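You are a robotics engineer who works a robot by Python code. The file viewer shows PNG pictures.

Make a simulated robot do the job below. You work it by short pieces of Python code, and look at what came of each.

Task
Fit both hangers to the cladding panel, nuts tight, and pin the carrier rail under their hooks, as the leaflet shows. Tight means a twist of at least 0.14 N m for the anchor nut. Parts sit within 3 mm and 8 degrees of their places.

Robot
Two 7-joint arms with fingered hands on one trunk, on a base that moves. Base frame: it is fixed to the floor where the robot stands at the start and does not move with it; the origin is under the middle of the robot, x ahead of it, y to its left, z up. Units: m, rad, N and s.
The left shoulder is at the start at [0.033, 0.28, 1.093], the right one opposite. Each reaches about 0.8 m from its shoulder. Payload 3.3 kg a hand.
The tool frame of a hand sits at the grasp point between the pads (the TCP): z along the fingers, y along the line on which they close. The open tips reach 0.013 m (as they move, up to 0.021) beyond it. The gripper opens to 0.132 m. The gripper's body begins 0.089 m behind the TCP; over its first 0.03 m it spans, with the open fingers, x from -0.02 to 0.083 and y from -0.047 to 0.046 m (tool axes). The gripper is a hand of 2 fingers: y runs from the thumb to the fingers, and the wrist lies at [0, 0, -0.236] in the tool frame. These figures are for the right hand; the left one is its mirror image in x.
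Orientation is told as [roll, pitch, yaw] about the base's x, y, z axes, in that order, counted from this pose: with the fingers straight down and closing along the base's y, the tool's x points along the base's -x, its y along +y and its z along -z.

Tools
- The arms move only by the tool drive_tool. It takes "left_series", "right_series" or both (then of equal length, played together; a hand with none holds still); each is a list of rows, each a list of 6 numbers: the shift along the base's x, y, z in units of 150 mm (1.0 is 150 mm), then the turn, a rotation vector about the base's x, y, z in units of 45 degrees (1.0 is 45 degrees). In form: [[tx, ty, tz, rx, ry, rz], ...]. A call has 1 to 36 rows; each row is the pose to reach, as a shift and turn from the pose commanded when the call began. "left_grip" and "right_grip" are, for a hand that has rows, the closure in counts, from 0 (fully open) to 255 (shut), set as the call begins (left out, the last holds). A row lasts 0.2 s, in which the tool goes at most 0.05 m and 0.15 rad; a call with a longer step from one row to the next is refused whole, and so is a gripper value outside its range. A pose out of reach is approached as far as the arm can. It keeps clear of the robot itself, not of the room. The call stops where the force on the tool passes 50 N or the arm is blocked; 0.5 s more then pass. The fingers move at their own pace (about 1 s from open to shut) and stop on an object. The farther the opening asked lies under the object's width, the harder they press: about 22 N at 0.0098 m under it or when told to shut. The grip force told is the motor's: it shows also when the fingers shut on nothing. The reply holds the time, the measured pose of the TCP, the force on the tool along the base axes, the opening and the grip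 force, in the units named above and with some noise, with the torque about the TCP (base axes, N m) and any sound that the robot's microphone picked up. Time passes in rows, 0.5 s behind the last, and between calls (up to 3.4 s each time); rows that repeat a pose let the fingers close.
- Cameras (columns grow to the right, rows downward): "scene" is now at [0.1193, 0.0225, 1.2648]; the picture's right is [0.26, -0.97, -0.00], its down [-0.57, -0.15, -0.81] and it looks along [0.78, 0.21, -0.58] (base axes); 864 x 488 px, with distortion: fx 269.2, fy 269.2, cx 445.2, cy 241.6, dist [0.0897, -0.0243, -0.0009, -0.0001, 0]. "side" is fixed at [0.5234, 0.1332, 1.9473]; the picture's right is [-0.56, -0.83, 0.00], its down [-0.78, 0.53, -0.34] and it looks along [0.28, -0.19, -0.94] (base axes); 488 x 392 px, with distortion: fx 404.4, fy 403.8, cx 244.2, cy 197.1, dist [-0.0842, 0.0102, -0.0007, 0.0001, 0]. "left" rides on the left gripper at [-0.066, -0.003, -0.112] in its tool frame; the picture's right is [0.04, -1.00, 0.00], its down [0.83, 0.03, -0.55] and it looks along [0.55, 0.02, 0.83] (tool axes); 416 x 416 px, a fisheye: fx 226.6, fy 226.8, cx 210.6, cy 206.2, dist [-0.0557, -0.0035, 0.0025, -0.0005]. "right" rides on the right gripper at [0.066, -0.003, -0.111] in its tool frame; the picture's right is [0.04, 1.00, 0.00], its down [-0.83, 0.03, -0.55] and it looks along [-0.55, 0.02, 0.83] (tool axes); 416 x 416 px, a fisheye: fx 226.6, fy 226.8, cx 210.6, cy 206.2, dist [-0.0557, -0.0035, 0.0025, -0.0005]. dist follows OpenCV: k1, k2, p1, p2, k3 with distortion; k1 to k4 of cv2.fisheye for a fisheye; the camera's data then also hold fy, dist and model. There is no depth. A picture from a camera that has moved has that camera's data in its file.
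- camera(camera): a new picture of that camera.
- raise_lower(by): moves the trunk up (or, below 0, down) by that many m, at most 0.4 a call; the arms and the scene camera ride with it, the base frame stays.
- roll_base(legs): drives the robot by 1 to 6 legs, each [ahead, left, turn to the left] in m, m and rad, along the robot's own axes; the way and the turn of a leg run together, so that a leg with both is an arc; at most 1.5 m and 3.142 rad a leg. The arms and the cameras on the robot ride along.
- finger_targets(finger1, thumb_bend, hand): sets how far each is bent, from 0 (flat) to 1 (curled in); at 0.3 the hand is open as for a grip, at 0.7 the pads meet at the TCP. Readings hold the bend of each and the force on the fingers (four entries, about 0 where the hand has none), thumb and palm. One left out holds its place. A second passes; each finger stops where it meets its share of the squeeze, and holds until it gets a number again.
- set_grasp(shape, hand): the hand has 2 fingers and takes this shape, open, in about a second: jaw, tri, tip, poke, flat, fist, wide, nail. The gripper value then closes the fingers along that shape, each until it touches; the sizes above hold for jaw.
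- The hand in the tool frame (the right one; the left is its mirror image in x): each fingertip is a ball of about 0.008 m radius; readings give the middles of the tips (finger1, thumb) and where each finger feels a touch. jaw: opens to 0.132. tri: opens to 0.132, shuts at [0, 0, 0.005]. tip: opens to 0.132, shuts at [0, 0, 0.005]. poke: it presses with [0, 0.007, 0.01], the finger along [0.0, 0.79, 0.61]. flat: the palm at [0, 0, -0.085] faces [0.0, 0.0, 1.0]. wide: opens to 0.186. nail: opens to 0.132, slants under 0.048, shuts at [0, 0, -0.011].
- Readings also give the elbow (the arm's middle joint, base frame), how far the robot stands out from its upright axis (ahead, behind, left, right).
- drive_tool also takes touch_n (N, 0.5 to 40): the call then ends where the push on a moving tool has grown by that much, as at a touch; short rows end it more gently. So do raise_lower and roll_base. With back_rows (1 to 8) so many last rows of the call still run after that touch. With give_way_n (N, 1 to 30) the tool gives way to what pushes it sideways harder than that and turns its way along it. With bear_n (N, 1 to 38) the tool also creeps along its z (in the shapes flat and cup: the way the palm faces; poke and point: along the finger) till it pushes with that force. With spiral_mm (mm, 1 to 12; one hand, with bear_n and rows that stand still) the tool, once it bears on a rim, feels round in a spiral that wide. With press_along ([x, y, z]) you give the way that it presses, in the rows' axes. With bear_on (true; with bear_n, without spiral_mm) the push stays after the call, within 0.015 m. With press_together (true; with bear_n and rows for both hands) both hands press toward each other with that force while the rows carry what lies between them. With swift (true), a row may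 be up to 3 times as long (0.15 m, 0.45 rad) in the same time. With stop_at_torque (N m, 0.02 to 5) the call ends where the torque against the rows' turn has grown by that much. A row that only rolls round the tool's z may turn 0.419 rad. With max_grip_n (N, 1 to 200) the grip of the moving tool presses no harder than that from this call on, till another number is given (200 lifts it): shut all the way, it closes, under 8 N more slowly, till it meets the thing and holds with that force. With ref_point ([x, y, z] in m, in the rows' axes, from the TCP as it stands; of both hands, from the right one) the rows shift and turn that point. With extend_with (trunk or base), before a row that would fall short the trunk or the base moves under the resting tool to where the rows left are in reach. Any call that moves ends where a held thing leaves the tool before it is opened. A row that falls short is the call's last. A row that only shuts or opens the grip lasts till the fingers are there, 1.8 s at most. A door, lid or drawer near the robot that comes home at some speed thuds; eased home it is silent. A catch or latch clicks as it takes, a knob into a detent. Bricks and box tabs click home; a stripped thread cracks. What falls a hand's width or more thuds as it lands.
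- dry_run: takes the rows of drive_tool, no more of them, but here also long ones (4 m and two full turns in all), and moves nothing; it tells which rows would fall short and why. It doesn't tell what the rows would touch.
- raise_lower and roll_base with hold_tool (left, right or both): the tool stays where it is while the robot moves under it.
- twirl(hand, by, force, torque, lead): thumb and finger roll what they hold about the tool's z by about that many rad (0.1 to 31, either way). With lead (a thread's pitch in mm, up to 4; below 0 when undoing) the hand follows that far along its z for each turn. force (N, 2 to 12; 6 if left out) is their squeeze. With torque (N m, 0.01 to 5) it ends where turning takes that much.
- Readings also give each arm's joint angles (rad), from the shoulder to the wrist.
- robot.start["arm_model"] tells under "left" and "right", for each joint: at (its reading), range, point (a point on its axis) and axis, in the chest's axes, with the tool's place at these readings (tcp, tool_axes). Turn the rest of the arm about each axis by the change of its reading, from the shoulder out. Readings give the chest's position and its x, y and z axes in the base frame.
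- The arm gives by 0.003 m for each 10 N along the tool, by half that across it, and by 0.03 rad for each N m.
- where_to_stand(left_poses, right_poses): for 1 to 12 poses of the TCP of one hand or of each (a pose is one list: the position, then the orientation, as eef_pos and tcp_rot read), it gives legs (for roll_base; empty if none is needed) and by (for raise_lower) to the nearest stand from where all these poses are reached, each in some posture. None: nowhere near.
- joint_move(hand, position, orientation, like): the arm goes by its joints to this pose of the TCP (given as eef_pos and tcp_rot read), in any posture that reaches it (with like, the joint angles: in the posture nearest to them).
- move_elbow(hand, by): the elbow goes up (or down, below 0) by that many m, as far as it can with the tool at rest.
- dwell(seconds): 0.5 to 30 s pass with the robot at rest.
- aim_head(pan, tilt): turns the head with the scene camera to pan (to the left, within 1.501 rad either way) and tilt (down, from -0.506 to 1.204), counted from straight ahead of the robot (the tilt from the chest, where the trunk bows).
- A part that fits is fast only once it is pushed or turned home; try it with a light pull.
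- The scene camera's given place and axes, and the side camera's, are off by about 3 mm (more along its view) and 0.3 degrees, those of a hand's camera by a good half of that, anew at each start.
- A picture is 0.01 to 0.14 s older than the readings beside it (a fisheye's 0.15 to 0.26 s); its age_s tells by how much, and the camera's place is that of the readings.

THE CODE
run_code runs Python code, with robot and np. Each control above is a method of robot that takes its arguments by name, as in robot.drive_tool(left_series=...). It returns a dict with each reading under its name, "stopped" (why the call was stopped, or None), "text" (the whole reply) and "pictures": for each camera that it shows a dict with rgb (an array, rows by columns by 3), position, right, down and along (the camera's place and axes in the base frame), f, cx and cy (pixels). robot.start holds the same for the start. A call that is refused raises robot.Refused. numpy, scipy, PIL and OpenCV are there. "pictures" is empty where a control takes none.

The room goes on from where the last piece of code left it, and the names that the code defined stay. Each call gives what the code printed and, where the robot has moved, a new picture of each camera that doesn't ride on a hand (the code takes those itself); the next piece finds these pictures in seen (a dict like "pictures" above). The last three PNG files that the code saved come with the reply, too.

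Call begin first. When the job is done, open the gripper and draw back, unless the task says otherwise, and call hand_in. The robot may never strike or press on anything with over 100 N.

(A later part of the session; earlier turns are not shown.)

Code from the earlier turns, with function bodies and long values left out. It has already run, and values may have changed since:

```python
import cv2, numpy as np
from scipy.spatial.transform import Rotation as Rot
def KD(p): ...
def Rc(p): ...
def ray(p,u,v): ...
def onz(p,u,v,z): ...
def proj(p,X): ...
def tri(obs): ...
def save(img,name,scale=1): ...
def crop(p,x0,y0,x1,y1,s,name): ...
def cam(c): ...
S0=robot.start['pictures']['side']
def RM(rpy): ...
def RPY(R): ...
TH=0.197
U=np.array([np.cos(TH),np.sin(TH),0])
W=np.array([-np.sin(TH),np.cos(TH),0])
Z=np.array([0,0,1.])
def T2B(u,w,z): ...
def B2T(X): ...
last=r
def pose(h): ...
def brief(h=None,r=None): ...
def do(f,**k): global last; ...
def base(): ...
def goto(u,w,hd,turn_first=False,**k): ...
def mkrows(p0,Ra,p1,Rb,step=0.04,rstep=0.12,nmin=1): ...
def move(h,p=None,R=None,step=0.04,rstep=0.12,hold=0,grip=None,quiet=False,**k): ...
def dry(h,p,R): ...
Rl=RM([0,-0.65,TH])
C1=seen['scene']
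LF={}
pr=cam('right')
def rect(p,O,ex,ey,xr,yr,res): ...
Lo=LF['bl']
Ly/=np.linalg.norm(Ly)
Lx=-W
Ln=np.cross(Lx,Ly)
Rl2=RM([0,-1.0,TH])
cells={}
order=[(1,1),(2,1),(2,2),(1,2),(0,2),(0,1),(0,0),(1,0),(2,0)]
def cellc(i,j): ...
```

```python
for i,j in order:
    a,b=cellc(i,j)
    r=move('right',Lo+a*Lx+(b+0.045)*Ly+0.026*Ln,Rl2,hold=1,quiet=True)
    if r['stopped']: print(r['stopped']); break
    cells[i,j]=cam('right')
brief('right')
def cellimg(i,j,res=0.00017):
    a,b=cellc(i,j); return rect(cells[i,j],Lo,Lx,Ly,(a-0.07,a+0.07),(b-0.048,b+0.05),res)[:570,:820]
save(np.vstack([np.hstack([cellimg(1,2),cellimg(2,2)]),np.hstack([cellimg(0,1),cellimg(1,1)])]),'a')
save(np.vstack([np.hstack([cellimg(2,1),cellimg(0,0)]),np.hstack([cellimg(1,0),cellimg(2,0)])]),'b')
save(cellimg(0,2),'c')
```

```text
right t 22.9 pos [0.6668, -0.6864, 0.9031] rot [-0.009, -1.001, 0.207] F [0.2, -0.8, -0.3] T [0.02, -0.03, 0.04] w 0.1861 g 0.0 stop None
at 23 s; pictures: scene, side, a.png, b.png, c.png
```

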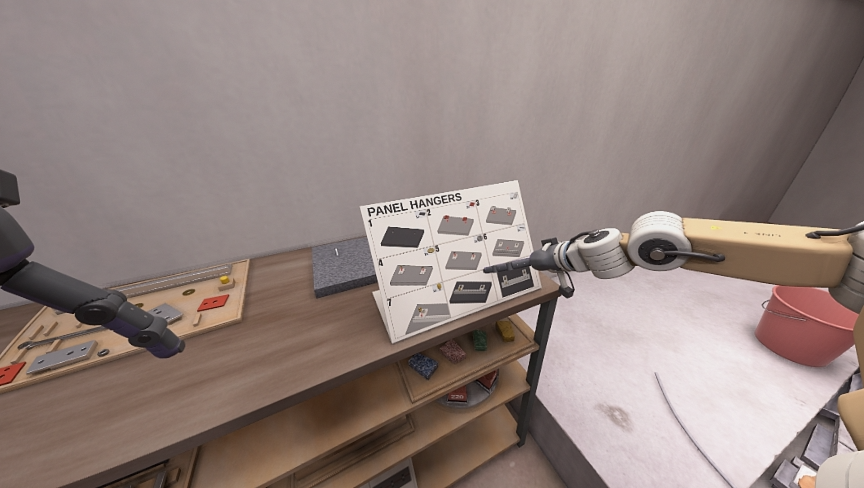

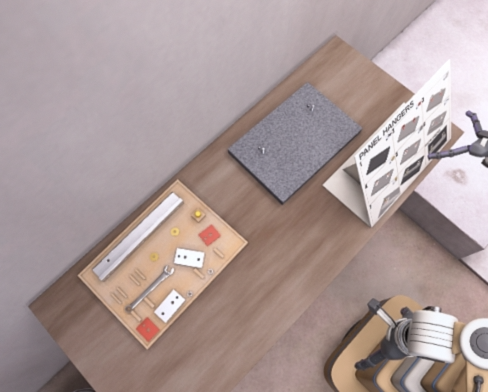

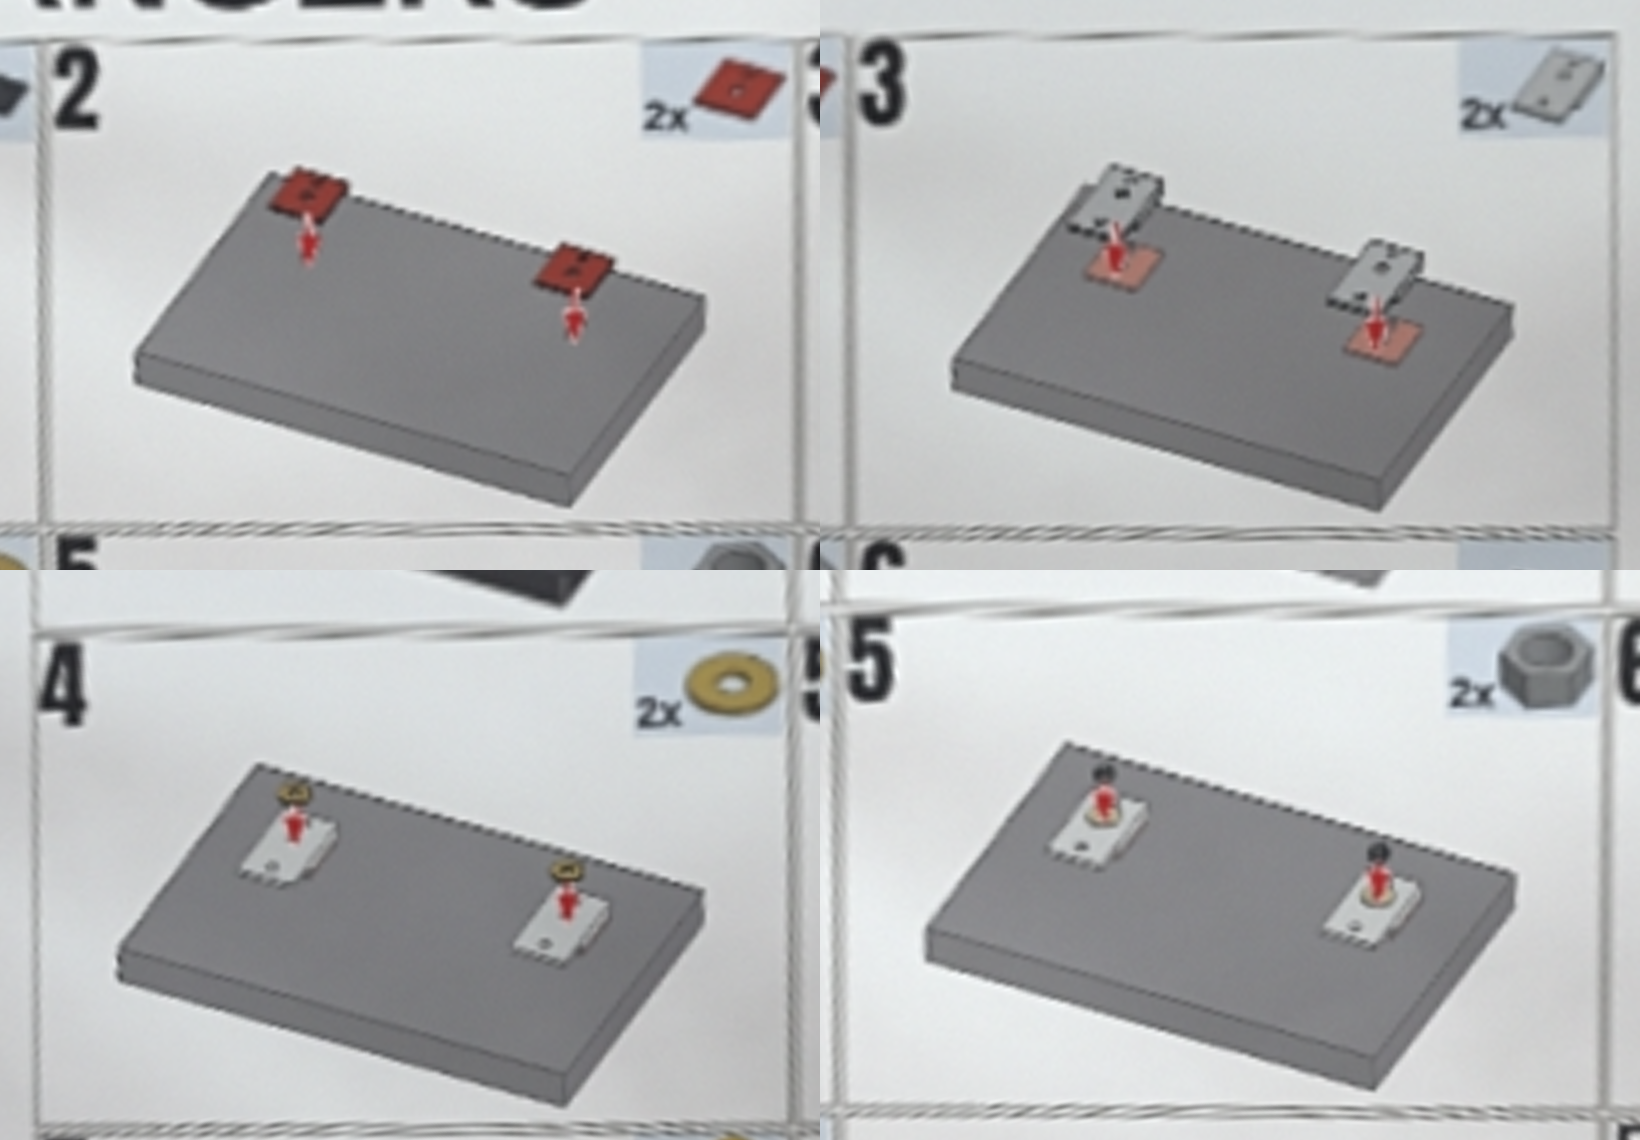

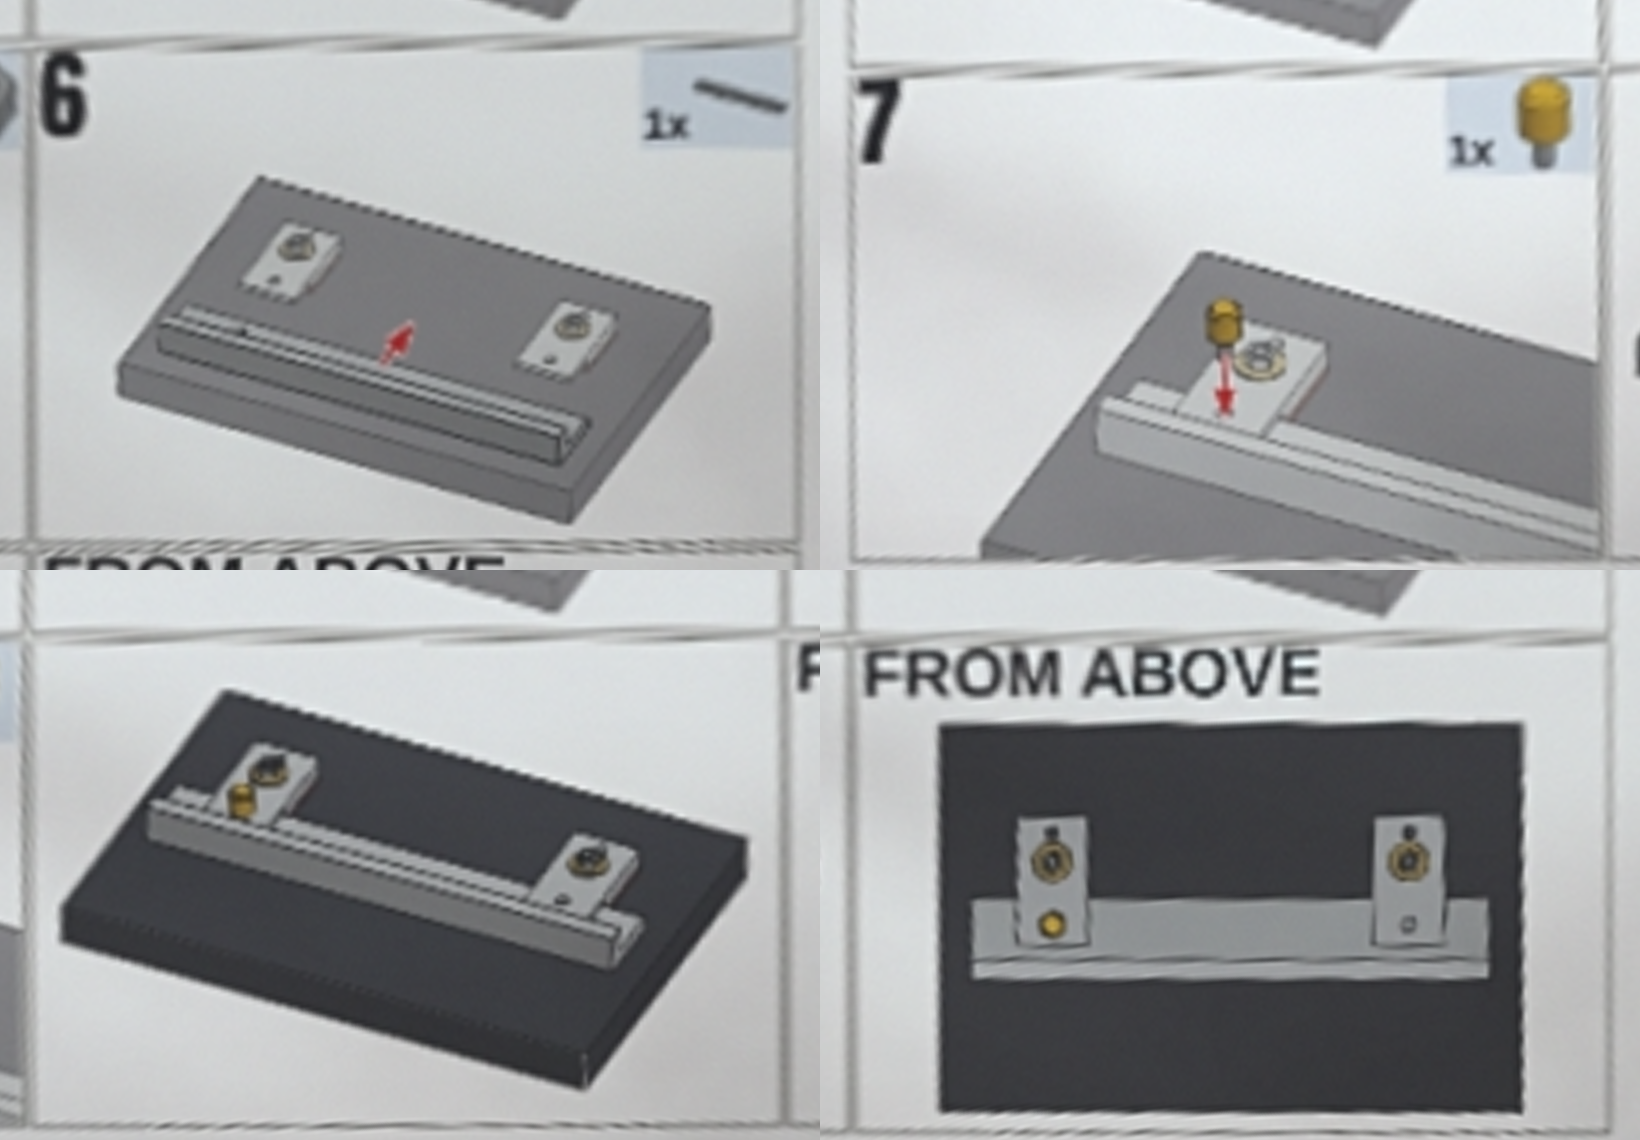

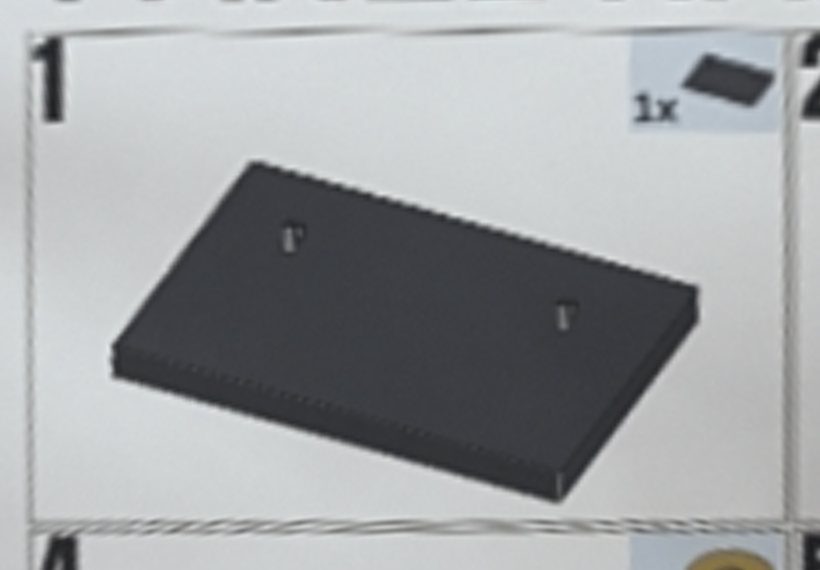

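```python
move('right',T2B(0.38,-0.70,0.98),Rl,quiet=True)
move('right',T2B(0.34,-0.55,1.05),RM([0,0,TH]))
print(last['right_joint angles'],last['right_elbow'],last['stands out'])
goto(0.0,-0.05,0)
r=do('raise_lower',by=-0.1)
print(r['text'])
```

```text
right t 26.5 pos [0.4385, -0.4777, 1.0509] rot [0.008, 0.009, 0.198] F [-0.5, -0.3, 0.0] T [0.01, -0.04, -0.02] w 0.1861 g 0.0 stop None
   err mm [-2.6 -4.9  0.9] rot [0.006 0.01  0.001]
[2.688, 0.297, -2.169, 1.651, -1.319, 0.977, 1.155] [0.2843, -0.6416, 1.3334] [0.461, 0.286, 0.368, 0.413]
base T [-0.0023 -0.0582] -0.0030000000000000027 None
clock: 30.6
left_eef_pos: [0.3384, 0.1876, 0.9867]
left_tcp_rot: [-0.003, 0.0, 0.194]
left_wrist_force: [0.2, 0.0, -0.3]
left_ft_torque: [0.03, 0.0, -0.02]
left_width: 0.1319
left_grasp_force: 0.0
left_shape: jaw
left_bend: [0.3, 0.3]
left_finger forces: [0.0, 0.1, 0.0, 0.0, 0.0, 0.1]
left_fingertips: [[0.0001, 0.0744, 0.0055], [0.0014, -0.0748, 0.0052]]
left_joint angles: [2.791, 0.178, -2.093, 1.52, -1.466, 1.07, -2.046]
left_elbow: [0.1384, 0.281, 1.2441]
right_eef_pos: [0.4133, -0.1893, 0.9514]
right_tcp_rot: [0.008, 0.01, 0.203]
right_wrist_force: [0.4, 0.5, -0.3]
right_ft_torque: [0.0, 0.03, 0.02]
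right_width: 0.1861
right_grasp_force: 0.0
right_shape: wide
right_bend: [0.02, 0.0]
right_finger forces: [0.1, 0.1, 0.1, 0.0, 0.1, 0.0]
right_fingertips: [[0.0004, 0.102, -0.0128], [0.0004, -0.1011, -0.015]]
right_joint angles: [2.7, 0.351, -2.019, 1.682, -1.463, 0.92, 1.152]
right_elbow: [0.2793, -0.3625, 1.2243]
trunk travel left (down, up): [-0.275, 0.486]
robot x, y, heading: [0.0092, -0.0579, 0.194]
stands out: [0.461, 0.281, 0.376, 0.425]
chest position: [0.0383, -0.0497, 0.9933]
chest axes: [[0.9733, 0.1905, -0.1284], [-0.192, 0.9814, 0.0003], [0.1261, 0.0244, 0.9917]]
head pan, tilt: [-0.45, 0.499]
at 31 s; pictures: scene, side
```

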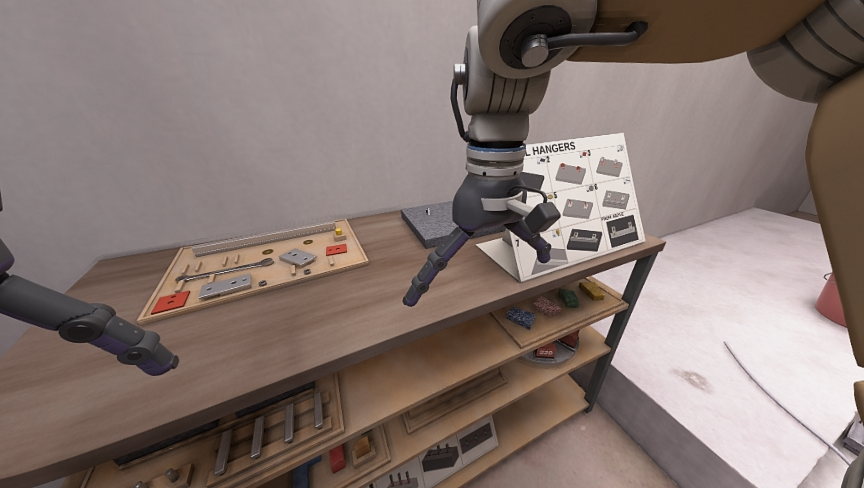

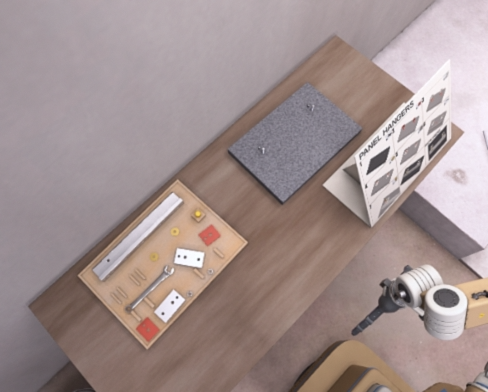

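```python
AM=robot.start['arm_model']
def fk(h,q,full=False):
    m=AM[h]; R=np.eye(3); t=np.zeros(3); pts=[]
    for i in range(7):
        p=np.array(m['point'][i]); a=np.array(m['axis'][i]); a=a/np.linalg.norm(a)
        pts.append(R@p+t)
        Ri=Rot.from_rotvec(a*(q[i]-m['at'][i])).as_matrix()
        t=R@(p-Ri@p)+t; R=R@Ri
    P=R@np.array(m['tcp'])+t; Rt=R@np.array(m['tool_axes']).T
    return (P,Rt,np.array(pts)) if full else (P,Rt)
def chest(): return np.array(last['chest position']),np.array(last['chest axes']).T
cp,cR=chest()
for h in ('left','right'):
    P,Rt=fk(h,last[h+'_joint angles']); print(cp+cR@P,pose(h)[0],RPY(cR@Rt))
p0=robot.start['pictures']['right']; pl0=robot.start['pictures']['left']
print([onz(pl0,u/2,v/2,z) for (u,v) in [(395,260),(600,260),(405,405),(500,228)] for z in (0.2,0.3)])
print([onz(p0,(u-832)/2,v/2,z) for (u,v) in [(1218,90),(1445,120),(1330,135)] for z in (0.2,0.3)])
print(tri([(pl0,410/2,238/2),(p0,(1438-832)/2,138/2)]), tri([(pl0,590/2,240/2),(p0,(1225-832)/2,118/2)]))
C2=seen['scene']
do('raise_lower',by=0.1)
r=do('aim_head',pan=0,tilt=1.2)
```

```text
[0.3346 0.1866 0.9895] [0.3384 0.1876 0.9867] [-0.0006 -0.0035  0.1921]
[ 0.4098 -0.1901  0.9544] [ 0.4133 -0.1893  0.9514] [0.0097 0.005  0.204 ]
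[array([0.1851, 0.2427, 0.2   ]), array([0.2101, 0.2357, 0.3   ]), array([ 0.1883, -0.2404,  0.2   ]), array([ 0.213, -0.199,  0.3  ]), array([-0.2025,  0.2422,  0.2   ]), array([-0.1386,  0.2352,  0.3   ]), array([0.2555, 0.0061, 0.2   ]), array([0.2735, 0.0228, 0.3   ])]
[array([ 0.1655, -0.2455,  0.2   ]), array([ 0.1803, -0.2374,  0.3   ]), array([0.1684, 0.2477, 0.2   ]), array([0.183 , 0.2052, 0.3   ]), array([ 0.2565, -0.0096,  0.2   ]), array([ 0.262 , -0.0257,  0.3   ])]
(array([0.2342, 0.208 , 0.2525]), [array([-0.7,  2.7]), array([-1.1,  2.2])]) (array([ 0.2268, -0.2315,  0.1463]), [array([ 0.1, -0.2]), array([ 0.1, -0.2])])
at 34 s; pictures: scene, side
```

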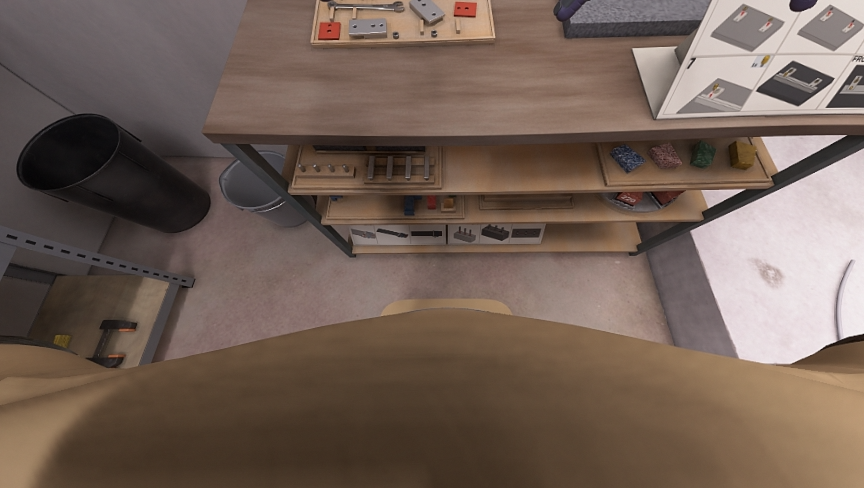

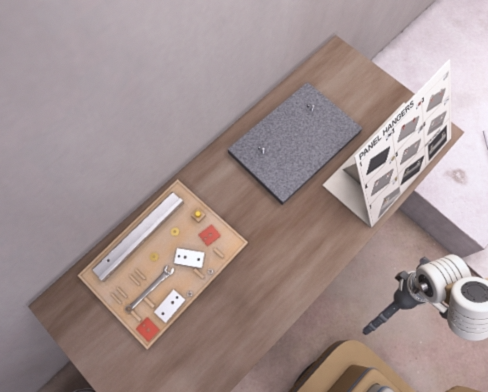

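```python
from scipy.optimize import least_squares
def ik(h,P,R,q0,margin=0.05):
    rg=np.array(AM[h]['range']); lo=rg[:,0]+margin; hi=rg[:,1]-margin
    q0=np.clip(q0,lo+1e-4,hi-1e-4)
    def f(q):
        p,r=fk(h,q); return np.r_[(p-P)*100,Rot.from_matrix(r@R.T).as_rotvec()*20,(q-q0)*0.02]
    s=least_squares(f,q0,bounds=(lo,hi),max_nfev=40)
    return s.x,np.linalg.norm(s.fun[:6])
cp0=np.array([0.015,0,1.0935]); cR0=np.array(robot.start['chest axes']).T
import time; t0=time.time()
for y in (0.5,0.6,0.7):
  for x in (-0.1,0.0,0.1,0.2,0.3,0.4):
    P=cR0.T@(np.array([x,y,0.83])-cp0)
    yaw=np.arctan2(y-0.28,x)
    q,e=ik('left',P,cR0.T@RM([0,0,yaw+0.5]),np.array(AM['left']['at']))
    print(x,y,round(e,2),np.round(q,2),'elbow',cp0+cR0@fk('left',q,True)[2][3])
print(time.time()-t0)
```

```text
-0.1 0.5 0.0 [ 0.14  2.52 -2.29  2.4   0.34  0.19 -1.18] elbow [-0.0055  0.4681  1.3145]
0.0 0.5 1.68 [ 1.32  2.52 -1.38  2.46 -1.42  0.21 -1.09] elbow [-0.1764  0.4733  1.1659]
0.1 0.5 12.34 [ 2.25  1.18 -2.52  2.46 -1.42  0.06 -0.34] elbow [0.147  0.5433 1.1469]
0.2 0.5 7.55 [ 2.4   1.29 -2.52  2.14 -1.42  0.1  -1.05] elbow [0.1172 0.5551 1.1438]
0.3 0.5 0.77 [ 2.51  1.27 -2.52  1.89 -1.42  0.2  -1.49] elbow [0.1148 0.553  1.1575]
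0.4 0.5 0.0 [ 2.25  0.93 -2.48  1.44 -1.22  0.4  -1.72] elbow [0.1976 0.5032 1.1833]
-0.1 0.6 2.97 [ 1.26  2.52 -1.57  1.76 -1.42  0.28 -1.52] elbow [-0.173   0.4737  1.1738]
0.0 0.6 0.0 [ 1.32  2.46 -1.42  2.06 -1.42  0.19 -1.44] elbow [-0.1658  0.4859  1.1605]
0.1 0.6 0.0 [ 1.19  2.16 -1.25  2.02 -1.42  0.19 -1.45] elbow [-0.0913  0.5373  1.1604]
0.2 0.6 8.74 [ 2.29  1.39 -2.52  1.31 -1.42  0.25 -1.76] elbow [0.0987 0.5638 1.1164]
0.3 0.6 1.93 [ 2.4   1.28 -2.52  1.37 -1.42  0.25 -1.82] elbow [0.1188 0.5543 1.1456]
0.4 0.6 0.0 [ 2.09  0.9  -2.52  0.9  -1.28  0.57 -2.02] elbow [0.215  0.4982 1.1583]
-0.1 0.7 0.0 [ 1.18  2.38 -1.63  1.36 -1.26  0.4  -1.81] elbow [-0.1423  0.5007  1.1765]
0.0 0.7 0.0 [ 1.23  2.22 -1.43  1.45 -1.42  0.26 -1.81] elbow [-0.1091  0.529   1.1569]
0.1 0.7 0.0 [ 1.03  2.   -1.2   1.41 -1.42  0.27 -1.82] elbow [-0.0431  0.556   1.1566]
0.2 0.7 5.0 [ 2.1   1.3  -2.52  0.61 -1.42  0.51 -2.24] elbow [0.1245 0.5566 1.1148]
0.3 0.7 0.13 [ 2.1   1.12 -2.52  0.64 -1.42  0.53 -2.22] elbow [0.1687 0.5345 1.1375]
0.4 0.7 2.79 [ 1.85  0.86 -2.52  0.35 -1.26  0.75 -2.23] elbow [0.2342 0.4897 1.1139]
1.8076722621917725
at 34 s; pictures: none, as the robot has not moved
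```

```python
def rodr(a,t):
    K=np.array([[0,-a[2],a[1]],[a[2],0,-a[0]],[-a[1],a[0],0]])
    return np.eye(3)+np.sin(t)[:,None,None]*K+(1-np.cos(t))[:,None,None]*(K@K)
def fkN(h,Q):
    m=AM[h]; N=len(Q); R=np.tile(np.eye(3),(N,1,1)); t=np.zeros((N,3)); pts=[];ax=[]
    for i in range(7):
        p=np.array(m['point'][i]); a=np.array(m['axis'][i]); a=a/np.linalg.norm(a)
        pts.append(R@p+t); ax.append(R@a)
        Ri=rodr(a,Q[:,i]-m['at'][i])
        t=np.einsum('nij,nj->ni',R,p-Ri@p)+t; R=R@Ri
    return R@np.array(m['tcp'])+t,R@np.array(m['tool_axes']).T,np.stack(pts,1),np.stack(ax,1)
def ikN(h,P,zdir,N=80,it=40,seed=0):
    rg=np.array(AM[h]['range']); rng=np.random.default_rng(seed)
    Q=rng.uniform(rg[:,0],rg[:,1],(N,7))
    for _ in range(it):
        p,R,pts,ax=fkN(h,Q)
        e=np.concatenate([(P-p),0.2*np.cross(R[:,:,2],zdir)],1)
        J=np.concatenate([np.cross(ax,p[:,None]-pts),0.2*(ax-(ax@zdir)[...,None]*zdir)],2).transpose(0,2,1)
        dq=np.einsum('nji,nj->ni',J,np.linalg.solve(J@J.transpose(0,2,1)+1e-4*np.eye(6),e[...,None])[...,0])
        Q=np.clip(Q+np.clip(dq,-.4,.4),rg[:,0],rg[:,1])
    p,R,pts,ax=fkN(h,Q)
    ok=(np.linalg.norm(P-p,axis=1)<0.001)&(R[:,:,2]@zdir>0.9999)
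    mg=np.minimum(Q-rg[:,0],rg[:,1]-Q)[:,:6].min(1)
    return Q[ok],mg[ok],pts[ok]
def chestmodel(z):
    t=0.067+(1.0935-z)*0.61; return np.array([0.015+(1.0935-z)*0.15,0,z]),Rot.from_rotvec([0,t,0]).as_matrix()
for zc in (1.03,1.09,1.17,1.25):
  c,Rr=chestmodel(zc); print('chest',zc,' x=-.1...0.6')
  for y in (0.3,0.4,0.5,0.6,0.65,0.7,0.75):
    row=[]
    for x in np.arange(-0.1,0.61,0.1):
        Q,mg,pts=ikN('left',Rr.T@(np.array([x,y,0.84])-c),Rr.T@(-Z),N=60,it=30)
        row.append('  -- ' if len(Q)==0 else '%5.2f'%mg.max())
    print(y,' '.join(row))
```

```text
chest 1.03  x=-.1...0.6
0.3   --    --    --    --   0.15  0.18  0.16  0.21
0.4   --    --    --    --   0.27  0.22  0.25   -- 
0.5  0.15  0.00  0.01  0.21  0.43  0.40  0.09   -- 
0.6  0.18  0.34  0.42  0.42  0.52  0.24  0.21   -- 
0.65  0.20  0.24  0.35  0.38  0.49  0.19   --    -- 
0.7  0.23  0.28  0.27  0.38  0.47  0.19   --    -- 
0.75  0.33  0.39  0.41  0.42  0.38   --    --    -- 
chest 1.09  x=-.1...0.6
0.3   --    --    --    --   0.17  0.24  0.14   -- 
0.4   --    --    --    --   0.29  0.23  0.28   -- 
0.5  0.12   --   0.01  0.21  0.47  0.44  0.09   -- 
0.6  0.32  0.41  0.43  0.53  0.54  0.34   --    -- 
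0.65  0.33  0.31  0.41  0.58  0.55  0.15   --    -- 
0.7  0.37  0.37  0.37  0.60  0.38  0.28   --    -- 
0.75  0.37  0.48  0.51  0.57  0.26   --    --    -- 
chest 1.17  x=-.1...0.6
0.3   --    --    --    --   0.30  0.33  0.33   -- 
0.4   --    --    --   0.03  0.31  0.32  0.32   -- 
0.5  0.17  0.05  0.10  0.32  0.44  0.37  0.37   -- 
0.6  0.53  0.46  0.50  0.56  0.44  0.35   --    -- 
0.65  0.55  0.56  0.71  0.56  0.47  0.37   --    -- 
0.7  0.49  0.55  0.71  0.61  0.35   --    --    -- 
0.75  0.49  0.61  0.69  0.43  0.38   --    --    -- 
chest 1.25  x=-.1...0.6
0.3   --    --    --   0.14  0.39  0.34  0.43   -- 
0.4  0.03   --   0.00  0.25  0.39  0.43  0.49   -- 
0.5  0.32  0.23  0.30  0.45  0.40  0.41   --    -- 
0.6  0.63  0.60  0.66  0.48  0.39  0.49   --    -- 
0.65  0.73  0.67  0.74  0.41  0.37   --    --    -- 
0.7  0.61  0.68  0.81  0.41  0.48   --    --    -- 
0.75  0.50  0.80  0.65  0.49   --    --    --    --
at 34 s; pictures: none, as the robot has not moved
```

```python
do('raise_lower',by=0.09)
do('set_grasp',shape='jaw',hand='right')
goto(0.0,0.24,-np.pi/2)
goto(0.16,0.24,-np.pi/2)
r=do('aim_head',pan=1.25,tilt=0.6)
print(r['text'])
```

```text
base T [-0.0001  0.2426] -1.5670000000000002 None
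base T [0.1623 0.2395] -1.5690000000000002 None
clock: 46.0
left_eef_pos: [0.3538, -0.0611, 1.1755]
left_tcp_rot: [0.002, 0.002, -1.372]
left_wrist_force: [0.6, -0.9, -0.4]
left_ft_torque: [-0.01, -0.04, 0.01]
left_width: 0.1319
left_grasp_force: 0.0
left_shape: jaw
left_bend: [0.3, 0.3]
left_finger forces: [0.0, 0.0, 0.1, 0.0, 0.1, 0.0]
left_fingertips: [[0.0001, 0.0744, 0.0055], [0.0014, -0.0748, 0.0052]]
left_joint angles: [2.717, 0.108, -2.255, 1.461, -1.318, 1.143, -2.049]
left_elbow: [0.4247, 0.1556, 1.4381]
right_eef_pos: [-0.0224, -0.1392, 1.1421]
right_tcp_rot: [0.01, 0.007, -1.364]
right_wrist_force: [-0.4, -0.3, 0.3]
right_ft_torque: [0.0, 0.0, -0.01]
right_width: 0.1322
right_grasp_force: 0.0
right_shape: jaw
right_bend: [0.29, 0.29]
right_finger forces: [0.1, 0.0, 0.1, 0.1, 0.1, 0.0]
right_fingertips: [[-0.0002, 0.0752, 0.0044], [-0.0003, -0.0746, 0.0051]]
right_joint angles: [2.574, 0.304, -2.072, 1.581, -1.463, 0.916, 1.077]
right_elbow: [-0.186, 0.0044, 1.4134]
trunk travel left (down, up): [-0.465, 0.296]
robot x, y, heading: [0.1122, 0.2665, -1.372]
stands out: [0.461, 0.289, 0.359, 0.415]
chest position: [0.1114, 0.2567, 1.1823]
chest axes: [[0.1959, -0.9801, -0.032], [0.9806, 0.196, 0.0002], [0.0061, -0.0314, 0.9995]]
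head pan, tilt: [1.248, 0.6]
at 46 s; pictures: scene, side
```

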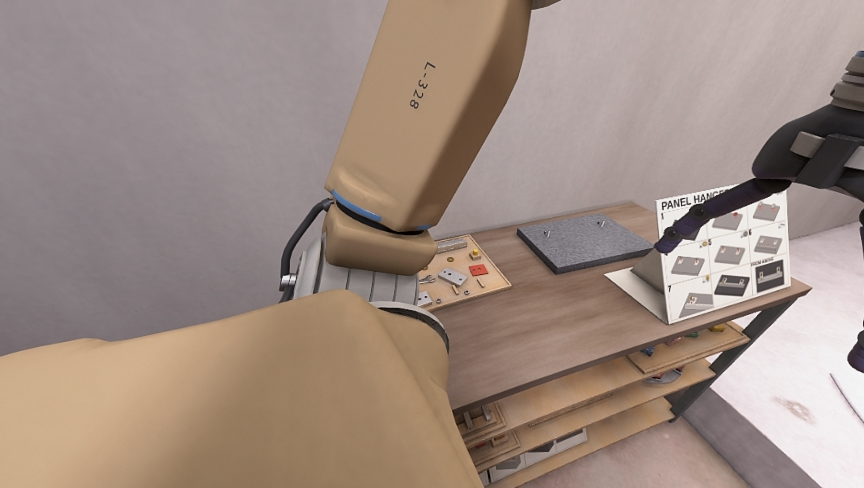

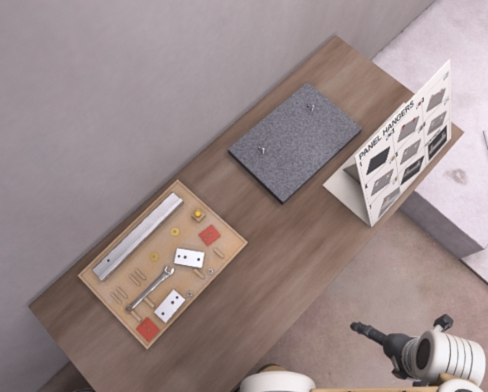

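```python
H='left'
def RT(yaw,tilt=0):  # yaw in table frame
    return RM([0,0,TH+yaw])
def jq(): print('q',last['left_joint angles'],'elbowT',B2T(last['left_elbow']),'chestz',last['chest position'][2])
do('set_grasp',shape='wide',hand='left')
move(H,T2B(0.66,0.0,1.0),RT(0)); jq()
move(H,T2B(0.76,0.04,0.97),RT(1.6)); jq()
move(H,T2B(0.82,0.04,0.94),RT(np.pi)); jq()
p=cam(H); SV=[p]
save(p['rgb'][::-1,::-1],'a',3)
```

```text
left t 49.6 pos [0.57, 0.0787, 1.046] rot [-0.003, -0.002, -0.204] F [0.0, 0.0, -0.4] T [-0.01, -0.01, 0.0] w 0.186 g 0.0 stop None
   err mm [-77.2 -50.5  46. ] rot [-0.003 -0.002 -0.401]
q [2.932, 1.025, -2.534, 2.194, -1.484, 0.606, -1.087] elbowT [0.6802 0.1518 1.3357] chestz 1.1834
left t 50.9 pos [0.5705, 0.0806, 1.045] rot [-0.003, -0.002, -0.196] F [0.0, 0.6, -0.3] T [0.0, -0.02, 0.01] w 0.186 g 0.1 stop None
   err mm [-167.  -107.4   75. ] rot [-0.001 -0.004 -1.993]
q [2.936, 1.023, -2.532, 2.201, -1.484, 0.609, -1.072] elbowT [0.6811 0.1506 1.3359] chestz 1.1833
left t 51.3 pos [0.571, 0.0808, 1.0447] rot [-0.001, 0.001, -0.201] F [0.2, -1.1, 0.4] T [0.01, 0.05, -0.03] w 0.186 g 0.0 stop None
   err mm [-225.3 -118.9  104.7] rot [0.001 0.001 2.744]
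q [2.936, 1.025, -2.534, 2.201, -1.484, 0.609, -1.082] elbowT [0.6791 0.1536 1.3381] chestz 1.1833
at 51 s; pictures: scene, side, a.png
```

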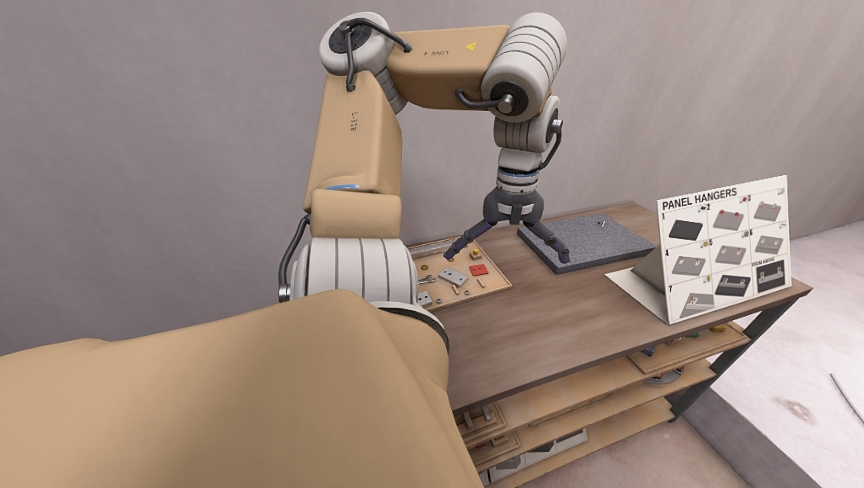

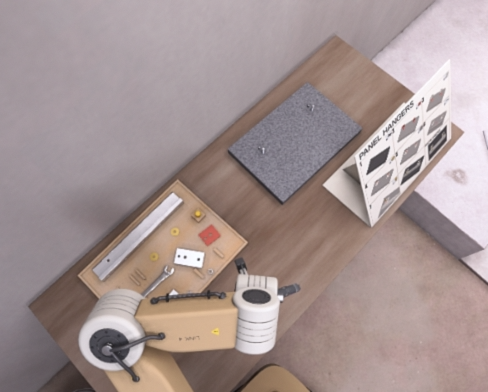

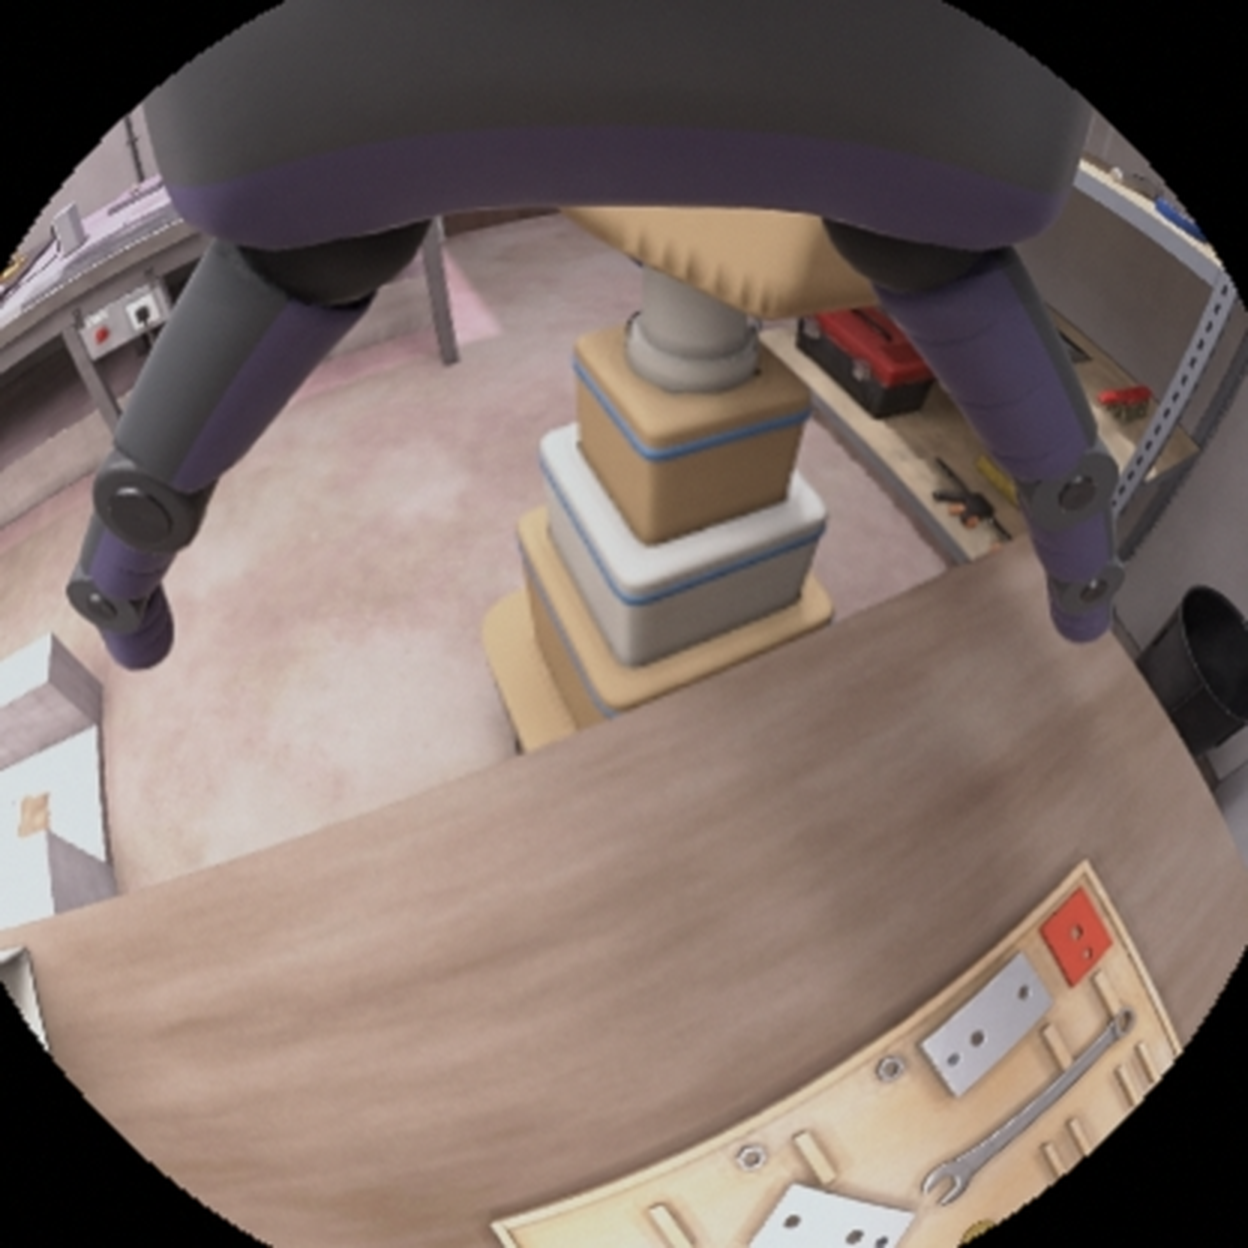

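```python
print(last['text'][:600])
cp,cR=chest()
for (u,w,z) in [(0.82,0.04,0.95),(0.82,0.04,0.83),(0.72,0.18,0.83),(0.72,0.0,0.83),(0.78,-0.1,0.83),(0.92,0.04,0.83),(0.88,0.22,0.85),(0.88,-0.02,0.85)]:
    Q,mg,pts=ikN('left',cR.T@(T2B(u,w,z)-cp),cR.T@(-Z),N=300,it=40)
    o=np.argsort(-mg)[:3]; print(u,w,z)
    for i in o: print('   ',np.round(Q[i,:6],2),round(mg[i],2),B2T(cp+cR@pts[i,3]))
```

```text
clock: 51.3
left_eef_pos: [0.571, 0.0808, 1.0447]
left_tcp_rot: [-0.001, 0.001, -0.201]
left_wrist_force: [0.2, -1.1, 0.4]
left_ft_torque: [0.01, 0.05, -0.03]
left_width: 0.186
left_grasp_force: 0.0
left_shape: wide
left_bend: [0.01, 0.0]
left_finger forces: [0.0, 0.0, 0.1, 0.1, 0.0, 0.0]
left_fingertips: [[-0.0003, 0.1028, -0.0132], [0.0003, -0.1016, -0.0156]]
left_joint angles: [2.936, 1.025, -2.534, 2.201, -1.484, 0.609, -1.082]
left_elbow: [0.6359, 0.2835, 1.3381]
left hand out of reach, approached as far as the arm can: row 1 (row 1: joint 1, 3, 5 at its end (1 is at the shoulder); short 
0.82 0.04 0.95
    [2.39 0.56 1.84 1.62 0.79 0.61] 0.58 [0.619  0.0454 1.3424]
    [2.31 0.55 1.78 1.6  0.93 0.57] 0.54 [0.6175 0.0336 1.3308]
    [2.26 0.55 1.75 1.58 1.   0.55] 0.47 [0.617  0.0276 1.3236]
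0.82 0.04 0.83
    [-0.12  1.89 -0.64  1.52 -0.79  0.35] 0.67 [0.7231 0.1816 1.2546]
    [-0.12  1.89 -0.64  1.52 -0.78  0.35] 0.67 [0.723  0.1812 1.255 ]
    [-0.12  1.89 -0.64  1.53 -0.78  0.35] 0.67 [0.7229 0.181  1.2553]
0.72 0.18 0.83
    [ 1.29  2.2  -1.73  2.17 -1.13 -0.08] 0.34 [0.6934 0.3577 1.2237]
    [ 1.92  0.72  1.84  2.18  1.04 -0.06] 0.34 [0.654  0.0218 1.2393]
    [ 1.92  0.72  1.84  2.18  1.04 -0.06] 0.34 [0.654  0.0219 1.2395]
0.72 0.0 0.83
    [-0.3   1.92 -0.31  1.86 -0.86  0.14] 0.61 [0.7181 0.16   1.2609]
    [-0.36  1.99 -0.35  1.87 -0.75  0.17] 0.57 [0.7112 0.1488 1.2749]
    [-0.37  2.01 -0.35  1.88 -0.72  0.17] 0.56 [0.7096 0.1462 1.2777]
0.78 -0.1 0.83
    [1.8  0.49 2.15 1.16 1.   0.42] 0.42 [ 0.6003 -0.0284  1.2173]
    [1.81 0.5  2.16 1.17 0.98 0.43] 0.4 [ 0.6009 -0.0278  1.2194]
    [1.77 0.48 2.1  1.14 1.06 0.38] 0.4 [ 0.5983 -0.0306  1.2106]
0.92 0.04 0.83
    [ 0.77  0.94  0.64  0.49  1.11 -1.65] 0.35 [0.6865 0.0917 1.0817]
    [ 0.49  1.07  1.12  0.48 -1.12 -1.64] 0.35 [0.7088 0.1512 1.0833]
    [ 0.81  0.95  0.64  0.45  1.13 -1.62] 0.33 [0.6877 0.0892 1.0876]
0.88 0.22 0.85
    [2.37 1.1  1.62 1.41 0.86 0.43] 0.6 [0.7139 0.1371 1.2561]
    [2.36 1.1  1.62 1.4  0.87 0.43] 0.6 [0.7139 0.1367 1.2555]
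    [2.36 1.1  1.62 1.4  0.87 0.43] 0.6 [0.7139 0.1366 1.2554]
0.88 -0.02 0.85
    [1.85 0.89 2.15 0.84 1.04 0.62] 0.41 [0.6821 0.0506 1.2091]
    [1.86 0.89 2.16 0.84 1.03 0.62] 0.41 [0.682  0.0506 1.2099]
    [1.84 0.89 2.14 0.83 1.06 0.61] 0.41 [0.6824 0.0507 1.2076]
at 51 s; pictures: none, as the robot has not moved
```

```python
do('raise_lower',by=0.1)
cp,cR=chest()
Pt=T2B(0.78,0.04,1.08)
q,e=ik('left',cR.T@(Pt-cp),cR.T@RT(np.pi),np.array([2.35,0.56,1.84,1.62,0.79,0.61,0.0]),0.2); print(q,e)
try:
    r=do('joint_move',hand='left',position=list(map(float,Pt)),orientation=[0,0,float(TH-np.pi)],like=list(map(float,q)))
    print(r['stopped']); brief(H); jq()
except robot.Refused as ex: print('refused',ex)
```

```text
[2.7214 0.4732 2.043  1.8416 0.2349 0.6818 2.1448] 5.200711095096547e-05
None
left t 63.3 pos [0.7569, 0.1912, 1.0806] rot [-0.006, -0.003, -2.948] F [0.0, -0.8, -0.9] T [-0.04, 0.04, 0.01] w 0.186 g 0.0 stop None
q [2.704, 0.463, 2.016, 1.847, 0.279, 0.677, 2.152] elbowT [0.5927 0.0979 1.5048] chestz 1.2835
at 63 s; pictures: scene, side
```

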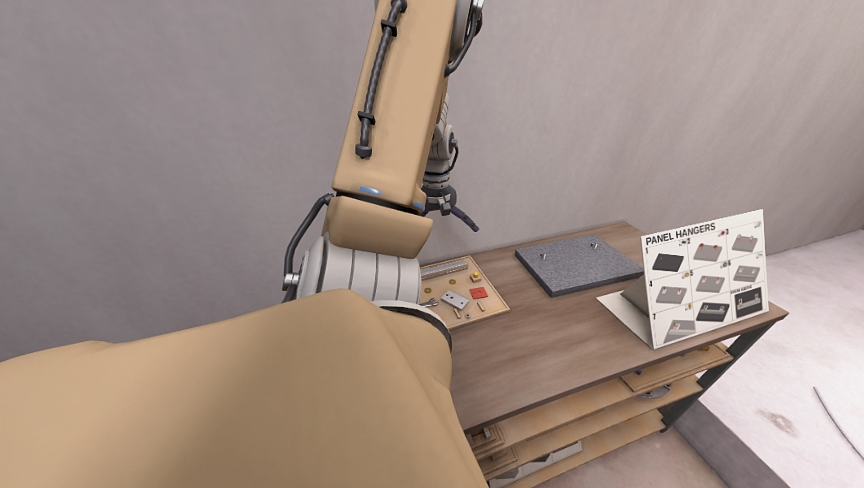

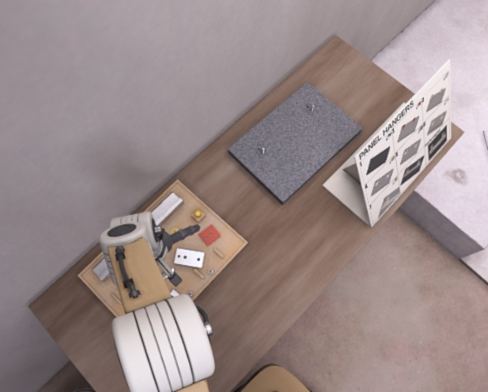

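```python
do('raise_lower',by=-0.1)
SV=[]
for u,w,z in [(0.83,0.04,0.93),(0.80,-0.06,0.88),(0.88,-0.06,0.88),(0.88,0.05,0.88),(0.88,0.15,0.88),(0.79,0.15,0.87),(0.79,0.05,0.87)]:
    r=move(H,T2B(u,w,z),RT(np.pi),hold=2); jq()
    SV.append(cam(H))
def top(p,u0,u1,w0,w1,z,res,grid=0.01):
    im=rect(p,z*Z,-W,U,(-w1,-w0),(u0,u1),res).copy()
    if grid:
        for u in np.arange(np.ceil(u0/grid),u1/grid)*grid:
            y=int(round((u1-u)/res)); cv2.line(im,(0,y),(8,y),(0,255,0),1); cv2.putText(im,'%d'%round(u*1000),(9,y+4),0,0.35,(0,255,0),1)
        for w in np.arange(np.ceil(w0/grid),w1/grid)*grid:
            x=int(round((w1-w)/res)); cv2.line(im,(x,0),(x,8),(0,255,0),1); cv2.putText(im,'%d'%round(w*1000),(x-12,20),0,0.35,(0,255,0),1)
    return im
save(top(SV[0],0.67,0.99,-0.17,0.26,0.81,0.0003,0.02),'a')
save(np.vstack([np.hstack([SV[i]['rgb'][::-1,::-1] for i in (4,3,2)]),np.hstack([SV[i]['rgb'][::-1,::-1] for i in (5,6,1)])]),'b',1.5)
```

```text
left t 66.4 pos [0.8056, 0.2015, 0.9299] rot [0.006, 0.0, -2.941] F [-0.2, -0.5, 0.4] T [-0.03, 0.0, 0.0] w 0.186 g 0.0 stop None
   err mm [-0.5 -0.2 -0.1] rot [-0.006 -0.001  0.004]
q [2.478, 0.641, 1.948, 1.616, 0.557, 0.62, 2.255] elbowT [0.6353 0.0675 1.3457] chestz 1.1833
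left t 67.5 pos [0.7952, 0.0989, 0.8781] rot [0.0, 0.001, -2.941] F [-0.1, 0.0, 0.2] T [0.01, 0.0, 0.03] w 0.186 g 0.1 stop None
   err mm [-1.1  1.2 -1.9] rot [ 0.    -0.001  0.004]
q [2.241, 0.621, 2.313, 1.445, 0.454, 0.621, 2.48] elbowT [0.628  0.0213 1.3053] chestz 1.1833
left t 69.0 pos [0.8736, 0.1126, 0.8803] rot [0.0, 0.002, -2.948] F [0.3, -0.7, -0.3] T [-0.01, 0.0, 0.02] w 0.186 g 0.2 stop None
   err mm [-1.1 -0.8  0.3] rot [ 0.    -0.002 -0.003]
q [2.126, 0.874, 2.423, 0.956, 0.466, 0.899, 2.468] elbowT [0.6753 0.0544 1.2496] chestz 1.1833
left t 70.1 pos [0.8535, 0.2189, 0.8802] rot [-0.005, -0.004, -2.941] F [-0.5, 0.1, -0.6] T [-0.01, -0.02, 0.01] w 0.186 g 0.0 stop None
   err mm [ 0.3 -2.4  0.2] rot [0.004 0.005 0.004]
q [2.346, 0.869, 2.047, 1.316, 0.56, 0.677, 2.278] elbowT [0.68   0.0782 1.29  ] chestz 1.1833
left t 71.3 pos [0.8346, 0.3199, 0.8815] rot [0.004, -0.001, -2.949] F [0.6, -0.3, -0.1] T [0.01, -0.03, 0.0] w 0.186 g 0.0 stop None
   err mm [1.  0.6 1.5] rot [-0.004  0.    -0.004]
q [2.456, 0.942, 1.716, 1.45, 0.724, 0.546, 2.1] elbowT [0.6925 0.1114 1.2919] chestz 1.1833
left t 72.4 pos [0.7489, 0.303, 0.871] rot [-0.004, 0.005, -2.943] F [0.9, 0.1, -1.1] T [-0.01, -0.01, 0.01] w 0.186 g 0.0 stop None
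   err mm [3.5 1.3 1. ] rot [ 0.005 -0.004  0.002]
q [2.363, 0.744, 1.761, 1.925, 0.698, 0.267, 1.974] elbowT [0.6569 0.0695 1.3117] chestz 1.1833
left t 73.6 pos [0.7634, 0.2049, 0.87] rot [0.002, -0.001, -2.939] F [0.0, -0.4, -0.1] T [-0.04, -0.01, -0.02] w 0.186 g 0.0 stop None
   err mm [-1.5  1.2  0. ] rot [-0.002  0.001  0.006]
q [2.293, 0.623, 2.018, 1.792, 0.609, 0.363, 2.248] elbowT [0.6293 0.036  1.315 ] chestz 1.1833
at 74 s; pictures: scene, side, a.png, b.png
```

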